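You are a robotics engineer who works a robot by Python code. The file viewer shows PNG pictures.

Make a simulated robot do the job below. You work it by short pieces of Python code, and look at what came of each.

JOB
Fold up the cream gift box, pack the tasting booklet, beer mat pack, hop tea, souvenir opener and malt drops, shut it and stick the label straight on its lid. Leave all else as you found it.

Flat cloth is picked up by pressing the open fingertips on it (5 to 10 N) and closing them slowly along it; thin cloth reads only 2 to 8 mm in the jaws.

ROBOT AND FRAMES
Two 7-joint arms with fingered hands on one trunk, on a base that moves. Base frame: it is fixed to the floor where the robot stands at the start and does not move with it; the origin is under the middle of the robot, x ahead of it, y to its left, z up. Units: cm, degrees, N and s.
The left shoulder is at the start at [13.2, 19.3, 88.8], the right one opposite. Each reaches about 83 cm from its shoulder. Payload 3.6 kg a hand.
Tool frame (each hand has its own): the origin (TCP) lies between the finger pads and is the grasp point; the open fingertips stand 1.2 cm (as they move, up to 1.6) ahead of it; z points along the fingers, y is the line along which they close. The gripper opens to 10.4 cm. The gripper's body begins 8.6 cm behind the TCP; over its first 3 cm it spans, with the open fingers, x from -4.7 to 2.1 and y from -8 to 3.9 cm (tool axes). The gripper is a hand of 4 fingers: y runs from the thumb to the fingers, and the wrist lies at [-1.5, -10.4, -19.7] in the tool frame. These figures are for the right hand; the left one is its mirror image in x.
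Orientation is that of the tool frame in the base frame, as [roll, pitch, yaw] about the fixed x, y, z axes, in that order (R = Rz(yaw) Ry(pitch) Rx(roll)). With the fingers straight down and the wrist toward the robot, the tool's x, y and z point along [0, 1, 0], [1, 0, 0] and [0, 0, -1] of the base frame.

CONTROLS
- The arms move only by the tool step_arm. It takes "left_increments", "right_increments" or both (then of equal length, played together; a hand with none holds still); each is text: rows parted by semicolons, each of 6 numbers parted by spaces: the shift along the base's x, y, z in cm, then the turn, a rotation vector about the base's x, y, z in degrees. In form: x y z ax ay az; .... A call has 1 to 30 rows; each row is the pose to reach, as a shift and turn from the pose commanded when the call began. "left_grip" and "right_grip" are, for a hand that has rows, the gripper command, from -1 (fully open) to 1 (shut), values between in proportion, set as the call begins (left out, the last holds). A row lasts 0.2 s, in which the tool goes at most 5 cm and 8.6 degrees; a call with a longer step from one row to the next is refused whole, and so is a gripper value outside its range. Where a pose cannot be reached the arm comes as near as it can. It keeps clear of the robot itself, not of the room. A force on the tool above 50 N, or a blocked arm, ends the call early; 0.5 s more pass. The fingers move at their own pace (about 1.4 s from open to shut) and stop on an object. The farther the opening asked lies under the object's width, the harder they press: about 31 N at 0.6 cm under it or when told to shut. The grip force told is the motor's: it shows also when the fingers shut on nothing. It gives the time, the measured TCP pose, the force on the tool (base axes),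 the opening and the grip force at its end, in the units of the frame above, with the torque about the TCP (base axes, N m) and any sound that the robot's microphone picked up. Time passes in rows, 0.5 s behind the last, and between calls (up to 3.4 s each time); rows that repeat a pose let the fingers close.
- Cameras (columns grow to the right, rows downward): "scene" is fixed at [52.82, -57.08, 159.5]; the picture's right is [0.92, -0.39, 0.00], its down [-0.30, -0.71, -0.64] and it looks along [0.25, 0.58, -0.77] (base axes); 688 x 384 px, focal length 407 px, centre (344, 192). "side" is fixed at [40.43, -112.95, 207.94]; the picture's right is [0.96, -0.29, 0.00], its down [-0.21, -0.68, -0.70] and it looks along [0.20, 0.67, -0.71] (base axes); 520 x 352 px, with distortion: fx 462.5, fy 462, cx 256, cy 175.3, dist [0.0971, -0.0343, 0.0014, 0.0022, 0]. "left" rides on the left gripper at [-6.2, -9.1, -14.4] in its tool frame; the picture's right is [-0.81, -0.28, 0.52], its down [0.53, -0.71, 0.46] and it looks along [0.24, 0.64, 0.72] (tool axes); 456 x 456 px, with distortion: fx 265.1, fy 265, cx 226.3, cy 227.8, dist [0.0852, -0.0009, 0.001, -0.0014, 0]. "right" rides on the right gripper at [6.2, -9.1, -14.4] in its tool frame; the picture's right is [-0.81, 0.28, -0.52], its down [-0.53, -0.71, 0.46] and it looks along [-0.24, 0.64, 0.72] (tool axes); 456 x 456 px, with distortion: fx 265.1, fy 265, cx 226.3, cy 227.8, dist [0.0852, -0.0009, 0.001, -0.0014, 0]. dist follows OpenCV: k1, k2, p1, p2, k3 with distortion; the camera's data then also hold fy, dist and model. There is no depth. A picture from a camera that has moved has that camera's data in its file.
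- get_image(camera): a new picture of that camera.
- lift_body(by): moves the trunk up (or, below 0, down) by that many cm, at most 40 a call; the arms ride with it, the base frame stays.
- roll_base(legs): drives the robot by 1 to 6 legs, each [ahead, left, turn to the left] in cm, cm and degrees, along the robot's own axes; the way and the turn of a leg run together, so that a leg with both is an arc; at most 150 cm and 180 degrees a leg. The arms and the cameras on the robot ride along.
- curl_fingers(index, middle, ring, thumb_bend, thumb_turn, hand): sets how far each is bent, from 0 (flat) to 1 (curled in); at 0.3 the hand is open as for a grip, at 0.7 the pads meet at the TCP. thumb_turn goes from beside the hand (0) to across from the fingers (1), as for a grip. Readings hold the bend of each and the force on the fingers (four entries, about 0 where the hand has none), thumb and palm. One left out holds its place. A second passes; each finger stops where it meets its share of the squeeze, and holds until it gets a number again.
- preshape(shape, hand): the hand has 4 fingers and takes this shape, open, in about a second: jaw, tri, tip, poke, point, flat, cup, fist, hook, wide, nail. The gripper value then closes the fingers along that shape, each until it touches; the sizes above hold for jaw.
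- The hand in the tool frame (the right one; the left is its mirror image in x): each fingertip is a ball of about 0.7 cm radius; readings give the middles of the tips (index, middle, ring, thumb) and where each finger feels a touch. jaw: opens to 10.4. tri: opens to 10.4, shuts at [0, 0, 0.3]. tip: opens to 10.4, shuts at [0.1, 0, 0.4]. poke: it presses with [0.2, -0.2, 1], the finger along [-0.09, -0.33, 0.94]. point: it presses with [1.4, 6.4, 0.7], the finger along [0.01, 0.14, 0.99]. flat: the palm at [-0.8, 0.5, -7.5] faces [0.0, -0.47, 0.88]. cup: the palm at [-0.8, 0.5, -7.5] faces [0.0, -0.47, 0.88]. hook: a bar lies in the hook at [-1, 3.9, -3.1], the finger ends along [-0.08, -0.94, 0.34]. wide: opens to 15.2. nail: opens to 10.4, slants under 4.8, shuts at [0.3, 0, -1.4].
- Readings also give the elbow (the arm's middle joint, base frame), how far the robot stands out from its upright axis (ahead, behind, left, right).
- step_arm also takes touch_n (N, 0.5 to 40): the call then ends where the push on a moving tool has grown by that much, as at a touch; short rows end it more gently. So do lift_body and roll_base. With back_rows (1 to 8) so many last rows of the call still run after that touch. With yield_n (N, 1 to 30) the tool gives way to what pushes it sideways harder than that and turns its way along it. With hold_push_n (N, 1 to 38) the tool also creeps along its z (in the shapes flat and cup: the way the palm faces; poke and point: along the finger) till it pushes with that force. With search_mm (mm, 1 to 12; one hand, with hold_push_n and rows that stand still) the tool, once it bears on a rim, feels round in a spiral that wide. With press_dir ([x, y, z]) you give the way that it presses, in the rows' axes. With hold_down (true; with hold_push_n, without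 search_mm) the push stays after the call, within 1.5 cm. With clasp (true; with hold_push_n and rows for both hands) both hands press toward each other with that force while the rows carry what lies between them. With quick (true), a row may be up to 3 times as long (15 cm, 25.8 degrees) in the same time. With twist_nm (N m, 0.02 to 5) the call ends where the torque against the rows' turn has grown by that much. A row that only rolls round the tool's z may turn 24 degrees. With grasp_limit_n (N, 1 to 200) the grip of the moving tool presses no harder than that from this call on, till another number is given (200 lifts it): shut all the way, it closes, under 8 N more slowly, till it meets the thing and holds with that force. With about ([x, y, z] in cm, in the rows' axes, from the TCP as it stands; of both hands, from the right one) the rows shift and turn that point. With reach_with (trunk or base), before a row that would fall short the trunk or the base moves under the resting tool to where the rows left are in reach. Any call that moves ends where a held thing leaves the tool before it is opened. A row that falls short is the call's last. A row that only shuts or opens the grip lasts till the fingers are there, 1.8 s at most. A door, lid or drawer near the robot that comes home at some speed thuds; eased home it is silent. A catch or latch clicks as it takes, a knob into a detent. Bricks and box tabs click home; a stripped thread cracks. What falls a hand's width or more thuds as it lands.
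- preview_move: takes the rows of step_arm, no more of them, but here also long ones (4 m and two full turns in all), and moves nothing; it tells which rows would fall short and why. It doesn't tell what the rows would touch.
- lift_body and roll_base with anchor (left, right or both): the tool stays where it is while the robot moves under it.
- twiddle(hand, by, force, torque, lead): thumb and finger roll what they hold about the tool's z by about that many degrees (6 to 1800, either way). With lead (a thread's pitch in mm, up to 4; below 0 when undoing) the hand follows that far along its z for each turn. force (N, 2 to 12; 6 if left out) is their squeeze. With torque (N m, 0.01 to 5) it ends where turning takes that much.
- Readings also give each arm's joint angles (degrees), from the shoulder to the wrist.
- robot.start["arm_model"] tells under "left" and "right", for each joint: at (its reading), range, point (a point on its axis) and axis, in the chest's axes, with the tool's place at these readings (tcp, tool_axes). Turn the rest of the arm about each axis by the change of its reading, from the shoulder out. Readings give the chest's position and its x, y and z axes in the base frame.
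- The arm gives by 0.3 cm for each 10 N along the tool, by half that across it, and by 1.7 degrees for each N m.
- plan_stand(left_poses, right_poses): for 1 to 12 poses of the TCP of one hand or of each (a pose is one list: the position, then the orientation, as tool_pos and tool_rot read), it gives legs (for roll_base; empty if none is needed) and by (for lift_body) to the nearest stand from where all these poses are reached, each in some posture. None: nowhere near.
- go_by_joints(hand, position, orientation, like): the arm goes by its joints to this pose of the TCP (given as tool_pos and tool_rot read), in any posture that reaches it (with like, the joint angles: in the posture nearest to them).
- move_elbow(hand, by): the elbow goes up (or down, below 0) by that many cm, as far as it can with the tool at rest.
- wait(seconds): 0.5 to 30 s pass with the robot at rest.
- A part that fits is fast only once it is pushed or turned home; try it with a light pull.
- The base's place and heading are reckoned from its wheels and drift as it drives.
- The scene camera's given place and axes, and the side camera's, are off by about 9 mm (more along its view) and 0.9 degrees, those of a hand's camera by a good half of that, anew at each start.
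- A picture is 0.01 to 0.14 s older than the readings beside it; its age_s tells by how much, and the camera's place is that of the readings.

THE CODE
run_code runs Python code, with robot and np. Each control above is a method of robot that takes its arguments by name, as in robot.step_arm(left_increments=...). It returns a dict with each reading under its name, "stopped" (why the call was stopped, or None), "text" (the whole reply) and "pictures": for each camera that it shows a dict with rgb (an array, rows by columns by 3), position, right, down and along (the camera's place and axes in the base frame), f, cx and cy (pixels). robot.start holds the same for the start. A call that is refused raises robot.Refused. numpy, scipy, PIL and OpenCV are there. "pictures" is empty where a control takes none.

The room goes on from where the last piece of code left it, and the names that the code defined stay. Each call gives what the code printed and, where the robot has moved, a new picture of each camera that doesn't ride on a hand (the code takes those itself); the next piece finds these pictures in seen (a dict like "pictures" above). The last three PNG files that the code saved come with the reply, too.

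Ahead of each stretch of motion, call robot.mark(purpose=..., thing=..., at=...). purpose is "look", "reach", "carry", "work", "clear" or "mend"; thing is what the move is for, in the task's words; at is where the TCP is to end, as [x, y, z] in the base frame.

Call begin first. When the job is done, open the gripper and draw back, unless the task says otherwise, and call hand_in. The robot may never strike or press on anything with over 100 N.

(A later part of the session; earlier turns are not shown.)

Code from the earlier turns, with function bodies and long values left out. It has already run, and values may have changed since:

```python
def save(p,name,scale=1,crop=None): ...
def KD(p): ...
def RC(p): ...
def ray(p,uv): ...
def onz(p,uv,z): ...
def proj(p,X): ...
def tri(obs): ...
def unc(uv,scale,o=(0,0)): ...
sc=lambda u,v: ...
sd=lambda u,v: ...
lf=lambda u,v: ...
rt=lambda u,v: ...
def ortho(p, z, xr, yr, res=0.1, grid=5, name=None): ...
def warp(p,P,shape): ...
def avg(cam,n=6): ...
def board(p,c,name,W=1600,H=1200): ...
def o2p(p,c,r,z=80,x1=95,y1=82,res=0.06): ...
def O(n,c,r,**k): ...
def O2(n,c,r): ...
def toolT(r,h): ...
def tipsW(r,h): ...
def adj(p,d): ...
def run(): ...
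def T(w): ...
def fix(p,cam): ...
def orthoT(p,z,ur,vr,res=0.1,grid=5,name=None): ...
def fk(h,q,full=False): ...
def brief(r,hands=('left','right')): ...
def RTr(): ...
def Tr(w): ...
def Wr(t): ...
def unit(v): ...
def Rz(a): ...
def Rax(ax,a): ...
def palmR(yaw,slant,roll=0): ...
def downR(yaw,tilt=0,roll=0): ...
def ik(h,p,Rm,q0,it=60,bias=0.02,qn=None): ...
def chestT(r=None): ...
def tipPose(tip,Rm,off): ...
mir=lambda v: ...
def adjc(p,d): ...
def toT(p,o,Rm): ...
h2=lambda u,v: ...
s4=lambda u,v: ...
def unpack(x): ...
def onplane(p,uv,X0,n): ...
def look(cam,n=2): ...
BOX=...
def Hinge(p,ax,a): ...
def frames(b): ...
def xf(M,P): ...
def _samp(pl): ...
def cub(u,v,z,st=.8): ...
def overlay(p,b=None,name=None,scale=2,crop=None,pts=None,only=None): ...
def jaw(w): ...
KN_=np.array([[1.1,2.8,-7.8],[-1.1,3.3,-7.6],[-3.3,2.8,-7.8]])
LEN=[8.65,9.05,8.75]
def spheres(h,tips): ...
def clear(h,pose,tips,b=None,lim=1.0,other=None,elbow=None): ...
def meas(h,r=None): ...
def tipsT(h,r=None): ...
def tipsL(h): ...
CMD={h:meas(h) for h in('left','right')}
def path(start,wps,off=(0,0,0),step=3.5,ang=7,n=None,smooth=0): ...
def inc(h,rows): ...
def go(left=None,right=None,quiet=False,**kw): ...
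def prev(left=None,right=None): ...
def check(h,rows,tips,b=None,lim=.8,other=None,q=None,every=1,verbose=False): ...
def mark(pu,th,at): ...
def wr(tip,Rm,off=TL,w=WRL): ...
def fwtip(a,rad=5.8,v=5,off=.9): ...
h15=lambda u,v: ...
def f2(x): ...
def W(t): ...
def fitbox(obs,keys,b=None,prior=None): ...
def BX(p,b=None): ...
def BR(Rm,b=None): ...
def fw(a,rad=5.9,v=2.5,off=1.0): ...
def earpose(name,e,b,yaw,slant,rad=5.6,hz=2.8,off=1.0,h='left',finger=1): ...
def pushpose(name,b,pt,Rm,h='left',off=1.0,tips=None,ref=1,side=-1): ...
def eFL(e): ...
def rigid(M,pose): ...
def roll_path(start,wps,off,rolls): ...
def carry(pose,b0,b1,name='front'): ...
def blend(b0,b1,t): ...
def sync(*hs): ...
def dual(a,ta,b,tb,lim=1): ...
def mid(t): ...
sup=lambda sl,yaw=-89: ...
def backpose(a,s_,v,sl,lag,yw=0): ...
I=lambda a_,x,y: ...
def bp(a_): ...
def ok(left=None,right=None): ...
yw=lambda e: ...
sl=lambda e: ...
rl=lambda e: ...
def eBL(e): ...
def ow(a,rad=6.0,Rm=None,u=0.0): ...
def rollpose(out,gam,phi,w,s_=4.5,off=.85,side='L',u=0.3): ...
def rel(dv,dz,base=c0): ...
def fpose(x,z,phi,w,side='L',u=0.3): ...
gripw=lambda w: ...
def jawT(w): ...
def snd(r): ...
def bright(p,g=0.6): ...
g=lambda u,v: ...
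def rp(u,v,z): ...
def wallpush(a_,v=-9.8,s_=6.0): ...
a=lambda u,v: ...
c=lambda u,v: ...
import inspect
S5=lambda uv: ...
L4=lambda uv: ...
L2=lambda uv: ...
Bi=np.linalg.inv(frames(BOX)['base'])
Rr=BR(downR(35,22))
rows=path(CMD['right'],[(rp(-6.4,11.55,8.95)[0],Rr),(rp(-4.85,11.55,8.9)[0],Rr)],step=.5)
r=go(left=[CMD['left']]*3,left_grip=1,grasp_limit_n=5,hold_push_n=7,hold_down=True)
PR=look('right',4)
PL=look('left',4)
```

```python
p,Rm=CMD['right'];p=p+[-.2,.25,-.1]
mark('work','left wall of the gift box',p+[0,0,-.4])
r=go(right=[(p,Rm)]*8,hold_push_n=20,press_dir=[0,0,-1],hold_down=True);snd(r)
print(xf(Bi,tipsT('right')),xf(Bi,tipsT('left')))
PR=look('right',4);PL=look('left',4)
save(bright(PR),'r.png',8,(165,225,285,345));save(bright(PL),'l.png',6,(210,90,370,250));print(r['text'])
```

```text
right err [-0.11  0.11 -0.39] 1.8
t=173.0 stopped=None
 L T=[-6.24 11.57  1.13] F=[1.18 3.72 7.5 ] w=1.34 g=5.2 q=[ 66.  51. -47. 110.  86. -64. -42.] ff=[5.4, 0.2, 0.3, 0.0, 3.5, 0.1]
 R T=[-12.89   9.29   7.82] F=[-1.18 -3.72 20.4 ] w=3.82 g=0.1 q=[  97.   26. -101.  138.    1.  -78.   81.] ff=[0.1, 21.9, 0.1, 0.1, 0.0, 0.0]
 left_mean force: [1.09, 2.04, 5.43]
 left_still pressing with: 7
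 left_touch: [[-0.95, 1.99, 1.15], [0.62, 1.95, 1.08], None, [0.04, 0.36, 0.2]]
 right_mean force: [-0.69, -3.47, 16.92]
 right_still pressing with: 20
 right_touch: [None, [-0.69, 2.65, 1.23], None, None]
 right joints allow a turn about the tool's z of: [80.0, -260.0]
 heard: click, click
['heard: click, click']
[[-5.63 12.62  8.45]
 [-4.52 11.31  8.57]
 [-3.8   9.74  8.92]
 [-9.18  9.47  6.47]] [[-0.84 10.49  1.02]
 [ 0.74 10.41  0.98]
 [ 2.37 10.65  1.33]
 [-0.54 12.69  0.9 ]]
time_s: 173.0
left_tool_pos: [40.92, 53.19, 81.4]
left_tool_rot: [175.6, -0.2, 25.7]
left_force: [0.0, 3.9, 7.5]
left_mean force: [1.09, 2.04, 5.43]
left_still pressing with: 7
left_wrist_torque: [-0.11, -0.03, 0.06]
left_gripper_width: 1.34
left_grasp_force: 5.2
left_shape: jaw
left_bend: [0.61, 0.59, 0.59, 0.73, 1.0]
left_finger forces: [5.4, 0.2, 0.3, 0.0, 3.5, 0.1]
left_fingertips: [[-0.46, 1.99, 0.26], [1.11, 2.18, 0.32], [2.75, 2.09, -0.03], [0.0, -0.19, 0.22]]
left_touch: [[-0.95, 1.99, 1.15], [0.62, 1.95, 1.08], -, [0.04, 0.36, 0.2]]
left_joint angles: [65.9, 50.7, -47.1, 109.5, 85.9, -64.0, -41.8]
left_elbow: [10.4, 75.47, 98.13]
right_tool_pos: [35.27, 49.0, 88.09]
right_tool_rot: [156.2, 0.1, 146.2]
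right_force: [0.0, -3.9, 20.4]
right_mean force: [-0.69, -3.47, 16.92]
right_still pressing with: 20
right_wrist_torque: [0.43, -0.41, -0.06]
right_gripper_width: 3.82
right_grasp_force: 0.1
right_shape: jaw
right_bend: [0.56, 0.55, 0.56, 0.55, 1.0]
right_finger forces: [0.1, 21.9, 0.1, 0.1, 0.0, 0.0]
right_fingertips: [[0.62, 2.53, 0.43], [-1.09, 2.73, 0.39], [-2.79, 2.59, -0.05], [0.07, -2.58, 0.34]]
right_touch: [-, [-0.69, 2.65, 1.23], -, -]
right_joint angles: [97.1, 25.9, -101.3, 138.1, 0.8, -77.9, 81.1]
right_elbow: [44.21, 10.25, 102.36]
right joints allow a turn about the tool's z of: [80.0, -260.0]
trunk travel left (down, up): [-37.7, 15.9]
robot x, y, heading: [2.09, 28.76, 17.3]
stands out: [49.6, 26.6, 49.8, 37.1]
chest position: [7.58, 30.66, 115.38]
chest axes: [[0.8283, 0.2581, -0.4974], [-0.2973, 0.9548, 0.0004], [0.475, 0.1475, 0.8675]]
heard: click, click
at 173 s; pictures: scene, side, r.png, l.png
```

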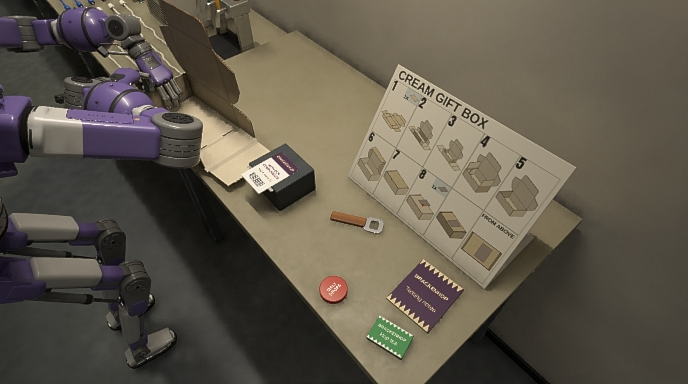

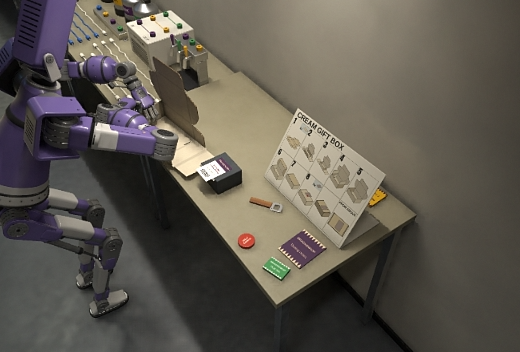

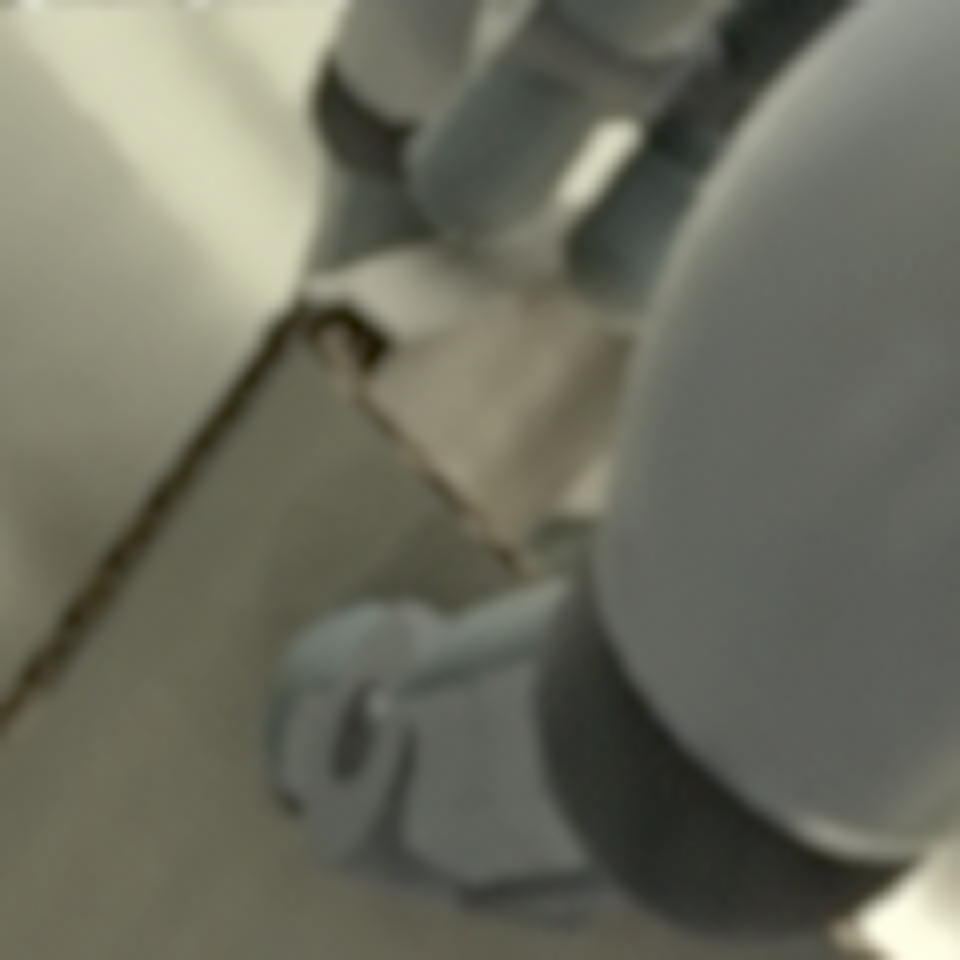

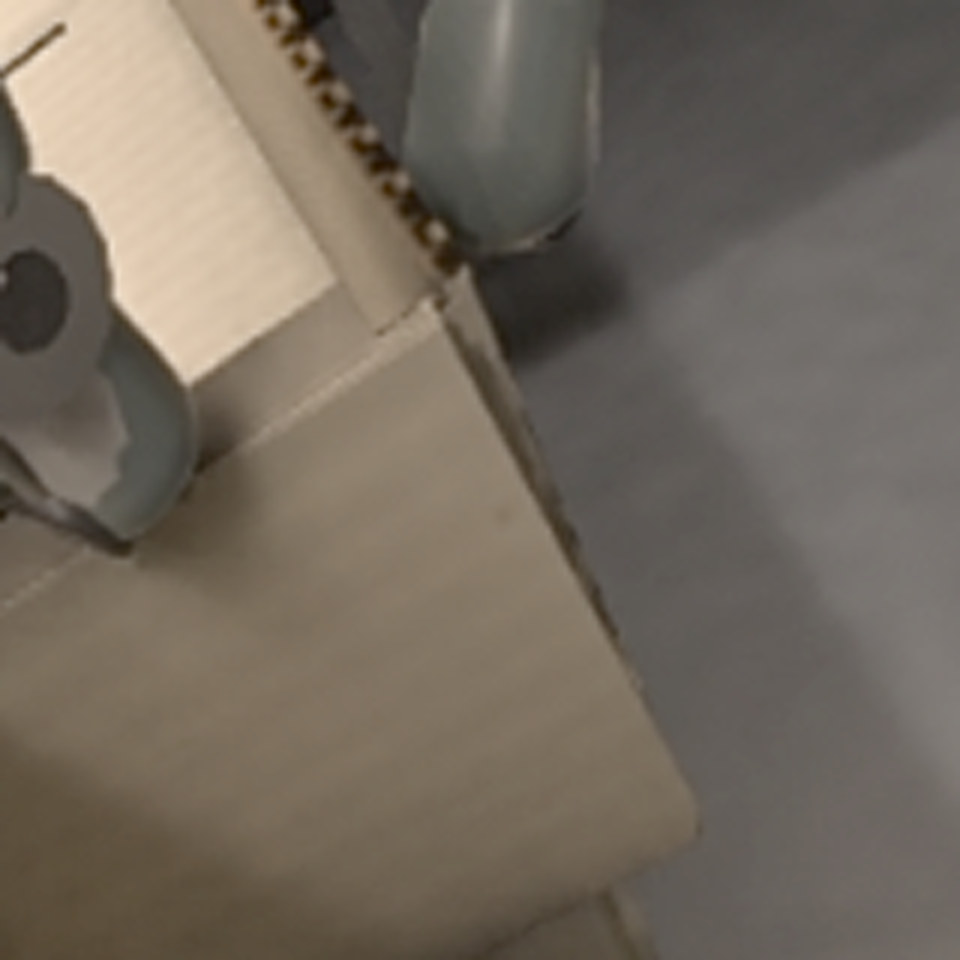

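```python
PS=look('scene',4);PD=look('side',4)
overlay(PS,dict(BOX,lid=0),'s2.png',5,(130,0,330,210));save(PS,'s.png',5,(130,0,330,210));save(PL,'l.png',2)
```

```text
at 173 s; pictures: s2.png, s.png, l.png
```

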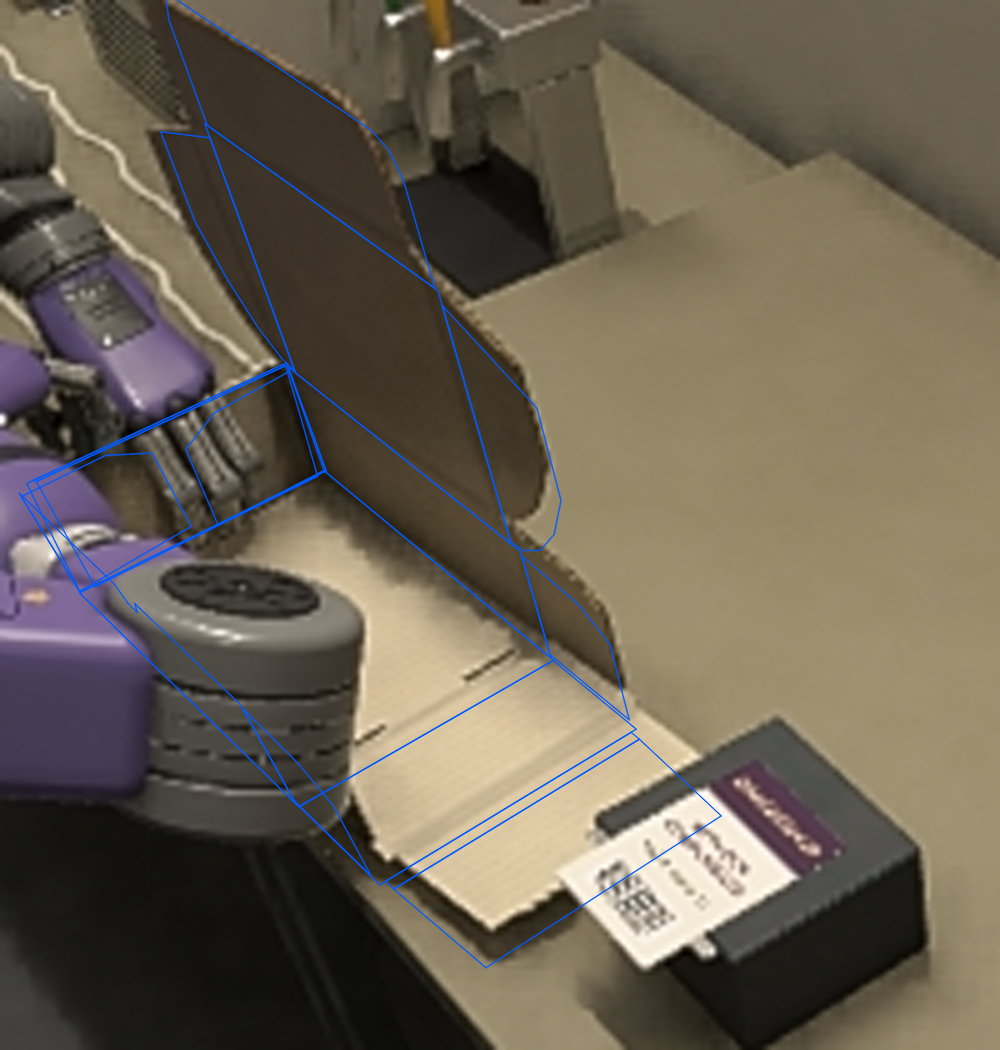

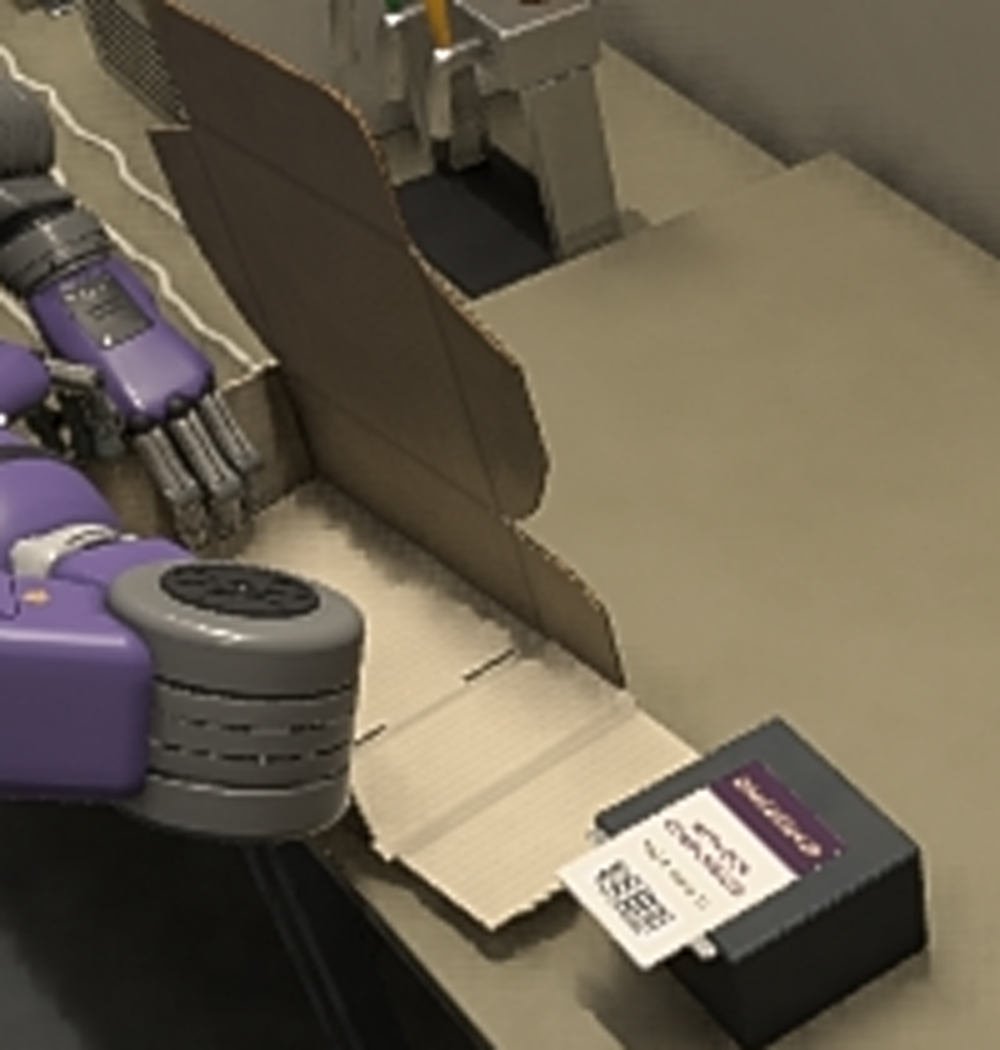

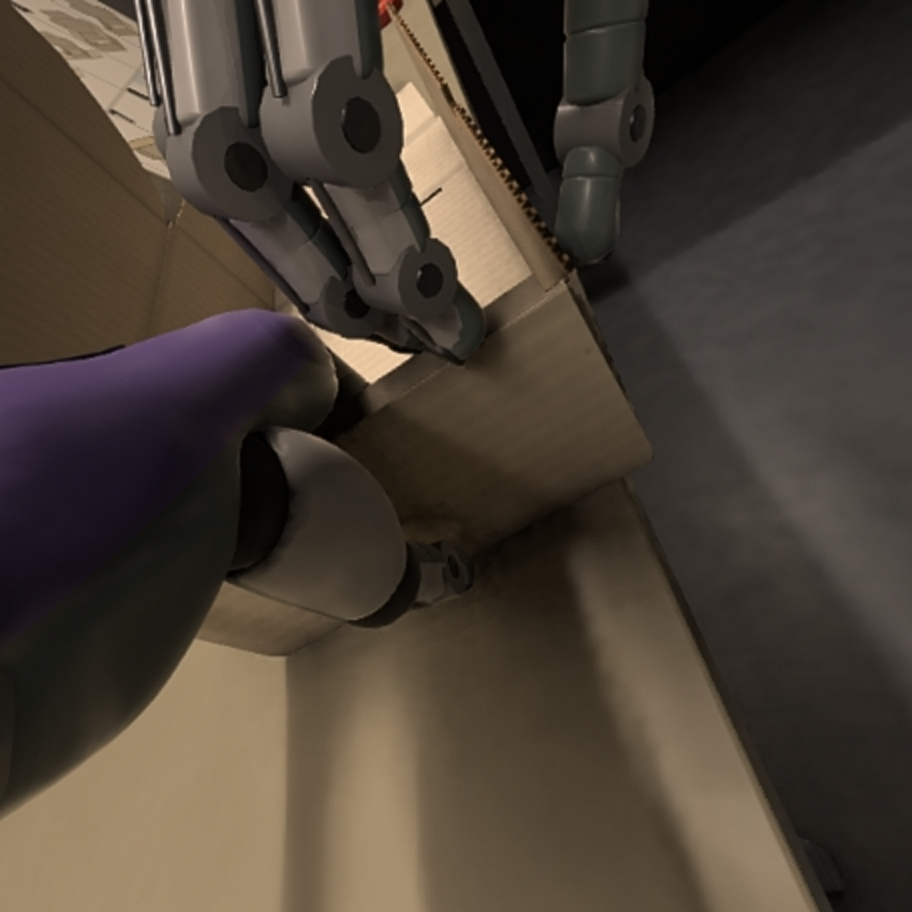

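```python
import linecache
ks=[k for k in linecache.cache if k.startswith('code')]
ks.sort(key=lambda k:int(k[4:]))
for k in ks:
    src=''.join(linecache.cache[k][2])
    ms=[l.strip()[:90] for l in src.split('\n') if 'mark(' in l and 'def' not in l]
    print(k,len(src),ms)
```

```text
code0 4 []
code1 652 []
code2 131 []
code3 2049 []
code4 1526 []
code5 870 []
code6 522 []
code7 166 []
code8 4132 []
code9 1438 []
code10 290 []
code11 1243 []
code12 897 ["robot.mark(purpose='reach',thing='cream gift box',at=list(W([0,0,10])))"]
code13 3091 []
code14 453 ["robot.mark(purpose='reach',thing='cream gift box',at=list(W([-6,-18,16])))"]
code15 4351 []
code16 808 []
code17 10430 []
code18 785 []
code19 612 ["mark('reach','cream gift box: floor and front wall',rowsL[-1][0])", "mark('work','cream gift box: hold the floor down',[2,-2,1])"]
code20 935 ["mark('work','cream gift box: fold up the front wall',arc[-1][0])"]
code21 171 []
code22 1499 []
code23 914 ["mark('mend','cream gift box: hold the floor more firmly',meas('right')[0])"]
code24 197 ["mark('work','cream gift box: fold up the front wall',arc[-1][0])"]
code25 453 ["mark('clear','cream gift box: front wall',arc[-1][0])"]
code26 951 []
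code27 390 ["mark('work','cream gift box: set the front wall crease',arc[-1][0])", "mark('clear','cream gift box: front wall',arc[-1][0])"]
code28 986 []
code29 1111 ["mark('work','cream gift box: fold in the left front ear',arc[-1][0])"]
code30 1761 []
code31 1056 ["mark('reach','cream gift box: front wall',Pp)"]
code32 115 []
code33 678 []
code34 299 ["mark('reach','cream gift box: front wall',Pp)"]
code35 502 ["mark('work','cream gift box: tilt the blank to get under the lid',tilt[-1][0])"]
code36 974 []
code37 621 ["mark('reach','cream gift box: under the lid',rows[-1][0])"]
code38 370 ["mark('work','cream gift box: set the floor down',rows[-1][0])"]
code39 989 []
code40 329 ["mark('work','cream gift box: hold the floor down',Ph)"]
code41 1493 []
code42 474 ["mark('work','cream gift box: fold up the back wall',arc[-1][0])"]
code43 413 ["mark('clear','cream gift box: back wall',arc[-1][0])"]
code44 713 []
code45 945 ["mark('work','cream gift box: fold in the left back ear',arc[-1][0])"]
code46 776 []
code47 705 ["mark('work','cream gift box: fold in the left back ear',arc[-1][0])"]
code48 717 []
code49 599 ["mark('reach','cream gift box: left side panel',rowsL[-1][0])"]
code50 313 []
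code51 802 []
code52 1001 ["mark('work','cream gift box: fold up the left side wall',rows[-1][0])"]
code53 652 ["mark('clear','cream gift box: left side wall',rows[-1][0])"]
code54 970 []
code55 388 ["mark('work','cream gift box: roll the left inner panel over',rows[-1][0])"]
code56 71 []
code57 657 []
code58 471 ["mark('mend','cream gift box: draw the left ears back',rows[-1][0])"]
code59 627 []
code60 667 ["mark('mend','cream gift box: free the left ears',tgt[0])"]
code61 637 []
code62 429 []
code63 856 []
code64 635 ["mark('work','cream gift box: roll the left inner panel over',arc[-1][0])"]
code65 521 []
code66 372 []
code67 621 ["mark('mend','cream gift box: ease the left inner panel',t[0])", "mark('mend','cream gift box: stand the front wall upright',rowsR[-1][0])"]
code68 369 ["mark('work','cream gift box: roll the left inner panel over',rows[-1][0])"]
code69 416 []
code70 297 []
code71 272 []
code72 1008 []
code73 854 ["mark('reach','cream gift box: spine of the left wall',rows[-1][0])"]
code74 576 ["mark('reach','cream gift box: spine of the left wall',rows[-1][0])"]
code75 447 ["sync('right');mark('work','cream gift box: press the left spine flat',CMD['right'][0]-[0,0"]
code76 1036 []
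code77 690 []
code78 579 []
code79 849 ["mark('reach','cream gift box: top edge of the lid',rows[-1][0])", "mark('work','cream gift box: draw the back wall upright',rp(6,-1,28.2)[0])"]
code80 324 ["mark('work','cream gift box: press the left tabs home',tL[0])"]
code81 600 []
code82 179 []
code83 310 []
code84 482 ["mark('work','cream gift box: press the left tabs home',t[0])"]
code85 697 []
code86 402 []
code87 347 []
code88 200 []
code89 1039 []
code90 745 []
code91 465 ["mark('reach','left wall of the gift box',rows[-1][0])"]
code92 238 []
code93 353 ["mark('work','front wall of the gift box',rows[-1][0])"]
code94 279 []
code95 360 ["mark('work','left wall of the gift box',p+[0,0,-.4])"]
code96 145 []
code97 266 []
at 173 s; pictures: none, as the robot has not moved
```

```python
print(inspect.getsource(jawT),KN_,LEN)
BOX.update(u=-4.75,v=-0.8,yaw=4.3,front=89.5,back=90.5,lid=0,outL=90,s1L=90,s2L=90)
Bi=np.linalg.inv(frames(BOX)['base'])
def tippose(name,b,pt,Rm,tip,h='right',off=.88,side=-1):
    F=frames(b)[name];t=mir(tip) if h=='left' else tip
    return (xf(F,[*pt,side*off])[0]-Rm@t,Rm)
W_=5.6;T_=jawT(W_)
RE=BR(downR(18,2,22))
eF=lambda e,off=.9:tippose('earFR',dict(BOX,earFR=e),(-8.13-5.0,-11.8-5.3),RE,T_[3],off=off)
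RB=BR(downR(8,8,22))
eB=lambda e,off=.87:tippose('earBR',dict(BOX,earBR=e),(8.13+4.4,-11.8-np.interp(e,[0,50],[6.1,5.4])),RB,T_[0],off=off)
p0,R0=meas('right')
pre=path((p0,R0),[(p0+[0,-.3,2.6],R0),(BX([-5.5,0,11.5]),BR(downR(30,8,8))),(BX([-6,-11,10.5]),BR(downR(22,2,18))),(eF(0,2.2)[0]+[0,0,4],RE),eF(0,1.8)],smooth=1,step=3.2)
oth=(meas('left'),tipsL('left'))
q=check('right',pre,T_,BOX,.8,oth)
es=[0,15,30,45,60,75,90,102,112,120]
arcF=[eF(e) for e in es]
q=check('right',arcF,T_,[dict(BOX,earFR=e) for e in es],.6,oth,q=q)
mid=[eF(105),eF(90),eF(78)]
mid+=path(mid[-1],[(eB(0,1.6)[0]+BR(np.eye(3))@[-4,-2.6,1.6],RB),(eB(0,1.6)[0]+BR(np.eye(3))@[0,-2.2,1.6],RB),eB(0,1.4)],step=2.2)
q=check('right',mid[3:],T_,dict(BOX,earFR=88),.8,oth,q=q)
arcB=[eB(e) for e in es]
q=check('right',arcB,T_,[dict(BOX,earBR=e,earFR=88) for e in es],.6,oth,q=q)
for p in arcB: print(xf(Bi,p[0]+T_[[0,3]]@p[1].T).ravel())
print(len(pre),len(arcF+mid+arcB))
```

```text
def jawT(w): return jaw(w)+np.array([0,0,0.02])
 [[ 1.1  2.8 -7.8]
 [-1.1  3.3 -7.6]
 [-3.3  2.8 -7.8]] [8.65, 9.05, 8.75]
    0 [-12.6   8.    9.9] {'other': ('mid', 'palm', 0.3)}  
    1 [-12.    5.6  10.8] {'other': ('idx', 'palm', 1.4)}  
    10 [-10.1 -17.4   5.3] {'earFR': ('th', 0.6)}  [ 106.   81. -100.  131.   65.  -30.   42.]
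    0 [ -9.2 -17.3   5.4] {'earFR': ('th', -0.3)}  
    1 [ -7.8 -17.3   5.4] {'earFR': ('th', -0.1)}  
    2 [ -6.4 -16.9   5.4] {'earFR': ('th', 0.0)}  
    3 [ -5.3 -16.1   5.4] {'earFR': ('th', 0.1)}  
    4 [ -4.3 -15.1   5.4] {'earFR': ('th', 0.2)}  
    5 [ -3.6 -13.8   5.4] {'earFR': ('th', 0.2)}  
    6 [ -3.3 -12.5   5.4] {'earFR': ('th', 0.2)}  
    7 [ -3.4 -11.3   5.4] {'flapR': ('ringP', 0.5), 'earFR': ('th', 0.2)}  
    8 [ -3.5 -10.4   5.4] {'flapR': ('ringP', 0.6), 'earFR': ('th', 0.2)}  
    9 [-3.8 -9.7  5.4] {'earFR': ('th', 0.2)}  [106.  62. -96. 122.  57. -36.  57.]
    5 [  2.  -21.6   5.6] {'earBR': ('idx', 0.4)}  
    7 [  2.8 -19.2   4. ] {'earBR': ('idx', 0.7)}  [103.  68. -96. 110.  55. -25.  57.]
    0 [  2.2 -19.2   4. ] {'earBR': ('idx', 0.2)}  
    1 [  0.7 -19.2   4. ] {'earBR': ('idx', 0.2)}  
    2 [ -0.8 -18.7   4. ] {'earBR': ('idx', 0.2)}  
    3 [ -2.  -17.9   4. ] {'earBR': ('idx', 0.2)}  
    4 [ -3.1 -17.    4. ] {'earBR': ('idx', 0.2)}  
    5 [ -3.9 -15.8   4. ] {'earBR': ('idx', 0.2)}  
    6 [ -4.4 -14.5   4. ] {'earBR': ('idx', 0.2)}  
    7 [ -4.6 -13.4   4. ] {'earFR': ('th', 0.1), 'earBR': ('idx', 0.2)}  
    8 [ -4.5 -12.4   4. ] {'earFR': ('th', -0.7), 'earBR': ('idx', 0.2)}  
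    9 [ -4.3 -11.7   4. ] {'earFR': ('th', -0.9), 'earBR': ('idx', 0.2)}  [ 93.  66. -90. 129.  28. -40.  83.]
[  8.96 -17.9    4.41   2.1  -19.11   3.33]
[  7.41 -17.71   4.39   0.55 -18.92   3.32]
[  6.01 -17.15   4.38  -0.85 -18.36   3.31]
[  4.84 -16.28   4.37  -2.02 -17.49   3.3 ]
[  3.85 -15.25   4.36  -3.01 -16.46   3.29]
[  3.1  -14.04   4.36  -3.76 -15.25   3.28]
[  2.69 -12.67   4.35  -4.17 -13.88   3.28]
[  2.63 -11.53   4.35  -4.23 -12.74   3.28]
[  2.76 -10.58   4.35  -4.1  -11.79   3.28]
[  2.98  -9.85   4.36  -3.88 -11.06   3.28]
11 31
at 173 s; pictures: none, as the robot has not moved
```

```python
sync('right');p0,R0=CMD['right'];pm,Rm=meas('right');print(p0,pm)
pre=path((p0,R0),[(pm+[-.9,-.5,2.6],Rm),(BX([-7,1,11.5]),BR(downR(30,8,8))),(BX([-6.5,-11,10.5]),BR(downR(22,2,18))),(eF(0,2.4)[0]+[0,0,4],RE),eF(0,2.2)],smooth=0,step=3.2)
check('right',pre,T_,BOX,.8,oth)
if ok(right=pre):
    mark('reach','right front ear of the gift box',pre[-1][0])
    r=go(right=pre,right_grip=gripw(W_));snd(r)
    sync('left');mark('work','hold the gift box down',CMD['left'][0])
    r=go(left=[CMD['left']]*4,left_grip=1,grasp_limit_n=22,hold_push_n=22,hold_down=True);snd(r)
    print(xf(Bi,tipsT('right')),xf(Bi,tipsT('left')))
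    PR=look('right',3);PL=look('left',3);PS=look('scene',3)
    overlay(PL,BOX,'l.png',2);overlay(PR,BOX,'r.png',2);overlay(PS,BOX,'s.png',5,(130,0,330,210))
```

```text
[-12.79   9.4    7.34] [-12.89   9.29   7.82]
    0 [-13.7   8.8  10.2] {'other': ('ring', 'palm', 1.0)}  
    1 [-13.2   6.   10.8] {'other': ('mid', 'palm', 1.9)}  
    10 [-10.5 -17.4   5.3] {}  [104.  82. -98. 131.  65. -30.  42.]
   right err [-0.09 -0.26 -0.53] 1.7
t=175.7 stopped=None
 L T=[-6.25 11.74  1.01] F=[0.62 0.64 5.8 ] w=1.35 g=5.2 q=[ 66.  51. -47. 109.  86. -64. -42.] ff=[4.9, 1.6, 0.7, 0.0, 3.1, 0.0]
 R T=[-10.57 -17.68   4.81] F=[-0.12 -0.38 -0.3 ] w=5.55 g=0.0 q=[100.  81. -95. 130.  68. -31.  39.]
 left_still pressing with: 7
 left_touch: [[-0.92, 1.85, 1.04], [0.8, 1.9, 0.95], [2.79, 1.58, -0.01], [0.01, 0.52, 0.15]]
 right joints allow a turn about the tool's z of: [130.0, 0.0]
[]
   left err [ 0.04 -0.1   0.14] 0.8
t=176.7 stopped=None
 L T=[-6.22 11.63  0.98] F=[-3.26  4.92 23.3 ] w=1.33 g=21.7 q=[ 65.  50. -47. 109.  86. -63. -43.] ff=[21.7, 6.5, 2.2, 0.0, 20.6, 0.1]
 R T=[-10.54 -17.57   4.85] F=[-0.41  0.03 -0.1 ] w=5.55 g=0.0 q=[100.  81. -95. 130.  68. -31.  39.] ff=[0.1, 0.0, 0.0, 0.0, 0.1, 0.0]
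 left_mean force: [-2.83, 2.98, 18.11]
 left_still pressing with: 22
 left_touch: [[-0.94, 1.78, 0.83], [1.04, 1.56, 0.58], [2.78, 1.58, -0.14], [0.04, 0.47, 0.17]]
 right_mean force: [-0.14, -0.12, 0.12]
 left joints allow a turn about the tool's z of: [160.0, -150.0]
[]
[[ -3.95 -14.55   4.76]
 [ -3.41 -16.04   4.11]
 [ -2.87 -17.68   3.84]
 [-10.46 -17.27   4.49]] [[-1.03 10.54  0.87]
 [ 0.69 10.56  0.81]
 [ 2.43 10.55  1.08]
 [-0.47 12.52  0.75]]
at 177 s; pictures: scene, side, l.png, r.png, s.png
```

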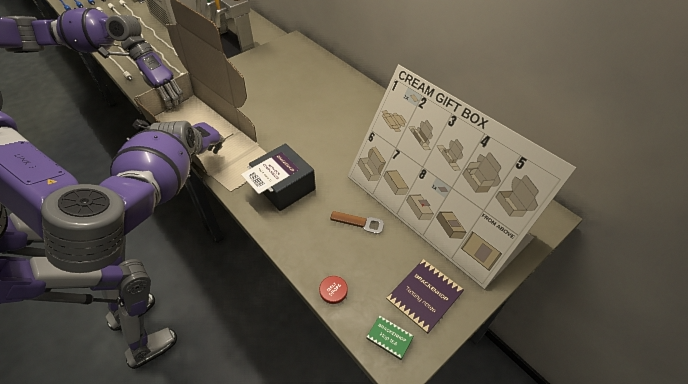

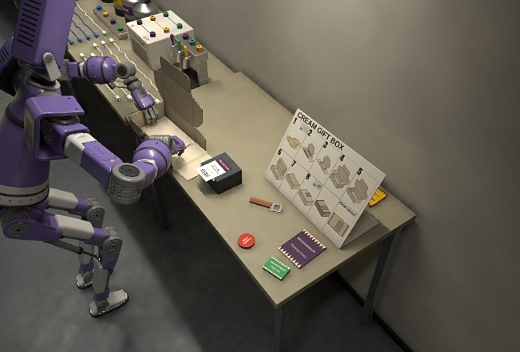

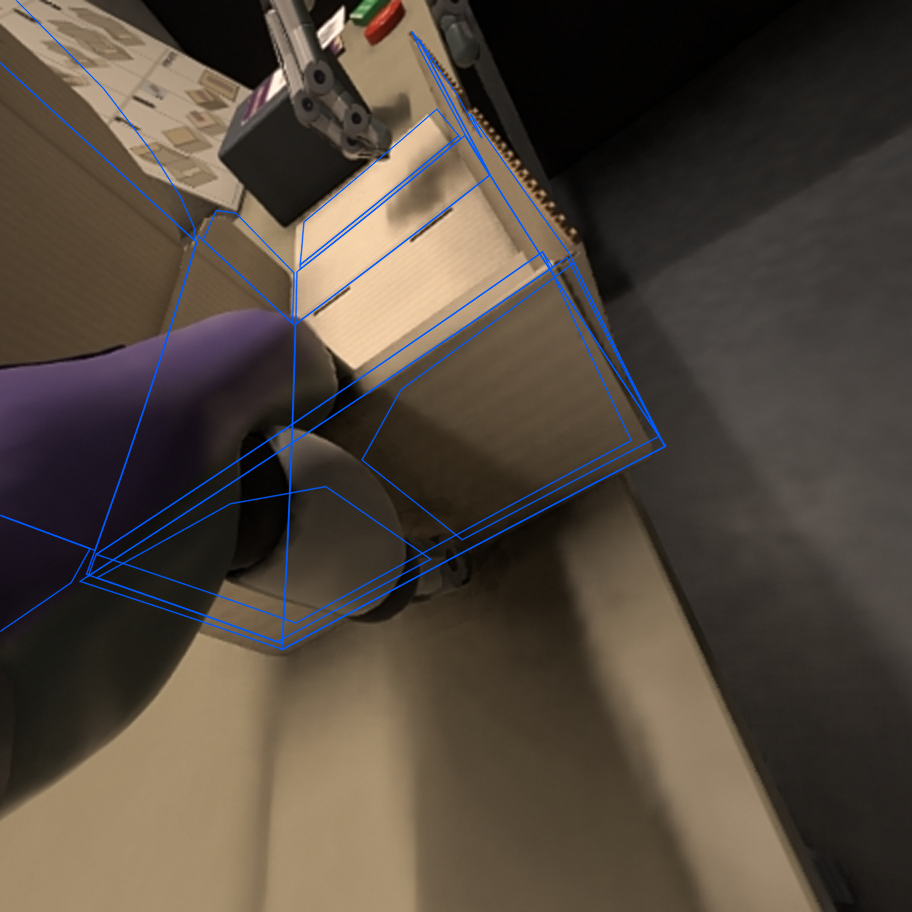

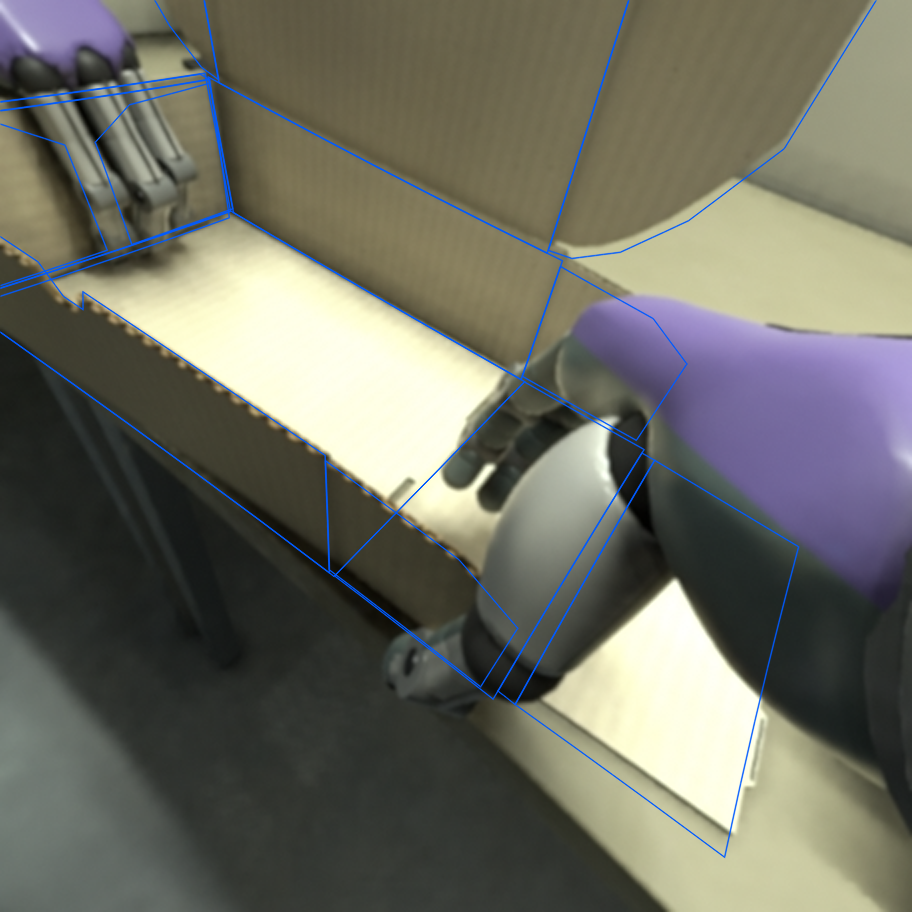

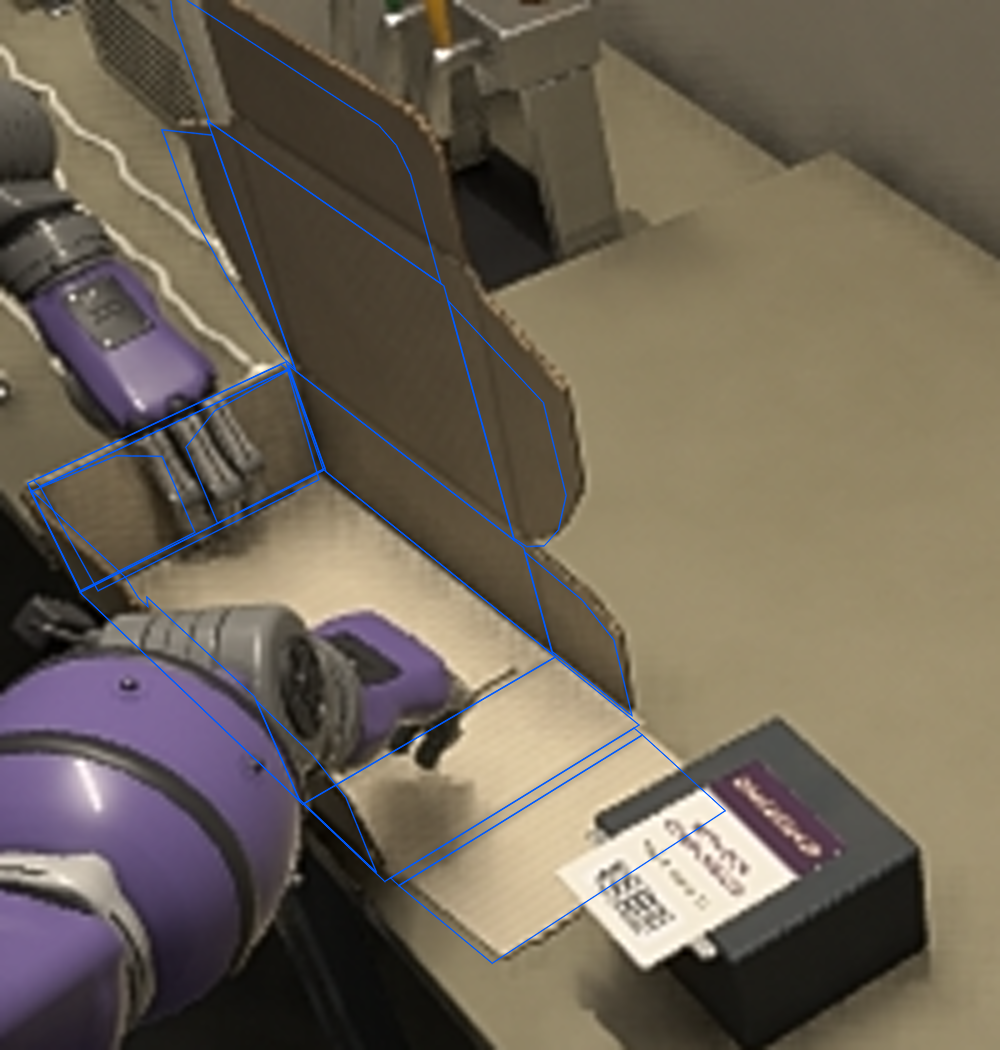

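```python
save(bright(PR,.8),'r.png',4,(130,90,400,440));save(PL,'l.png',5,(130,0,310,180))
```

```text
at 177 s; pictures: r.png, l.png
```

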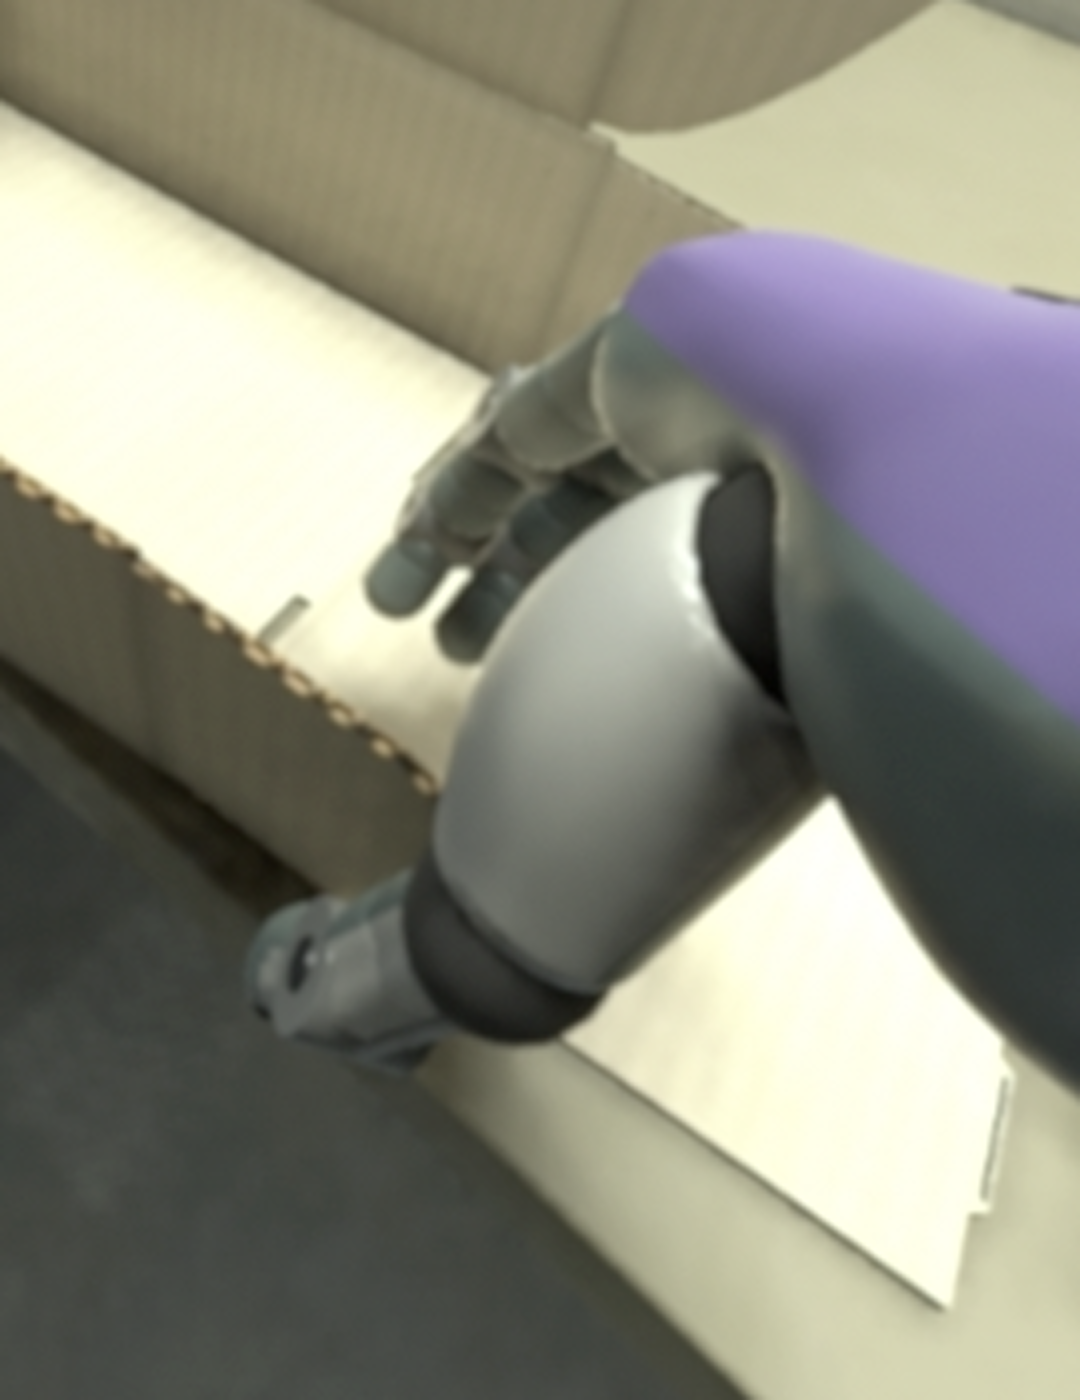

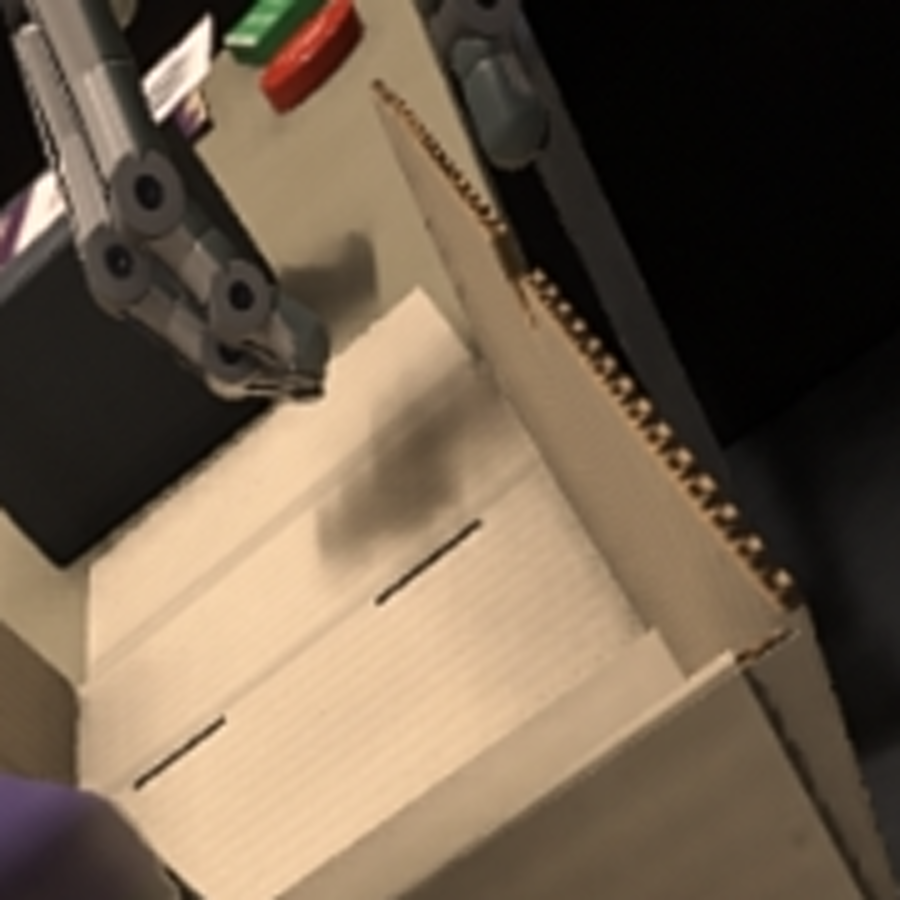

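```python
R4=lambda *uv:np.array(unc(uv,4,(130,90)));L5=lambda *uv:np.array(unc(uv,5,(130,0)))
obs=[(PR,'s2R',(-7.35,-28.2),R4(946,1306)),(PR,'base',(-2.6,-11.42),R4(302,602)),(PR,'back',(15.75,-11.8),R4(612,145)),(PR,'front',(-15.75,-11.8),R4(137,556)),(PR,'base',(-8.2,-11.8),R4(158,768)),
(PR,'base',((8.0,-11),(8.0,11)),R4(250,243)),(PR,'base',((8.0,-11),(8.0,11)),R4(480,372)),
(PL,'base',(-4.2,-11.42),L5(429,562)),(PL,'base',(4.2,-11.42),L5(180,753)),(PL,'s2R',(-7.35,-28.2),L5(418,287)),(PL,'front',(-15.7,11.8),L5(793,598)),(PL,'outL',(-8.1,19.8),L5(735,660)),(PL,'earFR',(-13.9,-19.2),L5(376,84))]
b=fitbox(obs,['u','v','yaw','front','back','outL'],BOX)
b2=fitbox(obs[:7],['u','v','yaw','front','back'],BOX)
b3=fitbox(obs[7:],['u','v','yaw','front','outL'],BOX)
print(onz(PR,R4(946,1306),0),onz(PR,R4(302,602),0),onz(PR,R4(985,1210),0),onz(PR,R4(1010,1075),0))
```

```text
{'u': -4.3, 'v': -0.8, 'yaw': 5.0, 'front': 85.4, 'back': 88.8, 'outL': 89.7} res [-0.   0.5  1.1 -1.2  0.8  1.1  0.1 -0.4  0.5  0.7  1.7  1.7  0.1  0.1 -0.   0.4  0.8  0.3  1.4  3.7  0.4 -0.3  2.6  8.6]
{'u': -4.6, 'v': -0.7, 'yaw': 5.6, 'front': 86.1, 'back': 86.8} res [ 0.1 -0.   0.  -0.7  0.  -0.  -0.  -0.  -0.4  1.8  0.6  0.9]
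{'u': -4.3, 'v': -1.1, 'yaw': 5.1, 'front': 84.9, 'outL': 87.5} res [-0.6 -0.6 -0.4 -0.5  0.1  0.1  0.   0.1  0.1 -0.   2.2  8.2]
[ -9.14 -29.51   0.  ] [ -6.1 -12.4   0. ] [ -7.28 -29.64   0.  ] [ -4.67 -29.38   0.  ]
at 177 s; pictures: none, as the robot has not moved
```

```python
BOX.update(u=-4.5,v=-0.75,yaw=5.5,front=86,back=87.5,lid=-1)
Bi=np.linalg.inv(frames(BOX)['base'])
RE=BR(downR(17,2,22));RB=BR(downR(8,8,22));sync('right')
es=[0,15,30,45,60,75,90,102,112,120]
arcF=[eF(e,np.interp(e,[0,60],[1.3,.9])) for e in es]+[eF(120)]
mid=[eF(106),eF(92),eF(78)]
D=BR(np.eye(3))
mid+=path(mid[-1],[(eB(0,1.6)[0]+D@[-4,-2.6,1.6],RB),(eB(0,1.6)[0]+D@[0,-2.4,1.6],RB),eB(0,1.6)],step=2.2)
q=check('right',mid[3:],T_,dict(BOX,earFR=88),.6,oth)
if ok(right=arcF+mid):
    mark('work','right front ear of the gift box',arcF[-1][0])
    r=go(right=arcF+mid)
    print(xf(Bi,tipsT('right')))
    PR=look('right',3);PL=look('left',3);PS=look('scene',3);b=dict(BOX,earFR=88)
    overlay(PL,b,'l.png',5,(130,0,310,180));overlay(PR,b,'r.png',2);overlay(PS,b,'s.png',5,(130,0,330,210))
```

```text
5 [  3.  -21.5   5.6] {'earBR': ('idx', 0.5)}  
    7 [  3.8 -18.9   4. ] {}  [ 99.  66. -91. 107.  61. -26.  49.]
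   right err [-0.01 -0.21 -0.18] 0.2
t=182.1 stopped=None
 L T=[-6.21 11.59  0.98] F=[-3.32  4.73 22.1 ] w=1.33 g=21.9 q=[ 65.  50. -47. 109.  86. -63. -43.] ff=[21.7, 6.8, 2.2, 0.0, 20.4, 0.1]
 R T=[  3.82 -19.15   3.77] F=[-0.39  0.44  0.  ] w=5.64 g=0.1 q=[101.  66. -93. 107.  61. -25.  49.]
 left_still pressing with: 22
 left_touch: [[-0.85, 1.78, 0.91], [0.85, 1.64, 0.6], [2.79, 1.48, -0.03], [0.01, 0.54, 0.22]]
 right joints allow a turn about the tool's z of: [150.0, 0.0]
[[  9.88 -18.11   4.12]
 [ 10.17 -19.67   3.48]
 [ 10.36 -21.38   3.2 ]
 [  3.02 -19.3    2.97]]
at 182 s; pictures: scene, side, l.png, r.png, s.png
```

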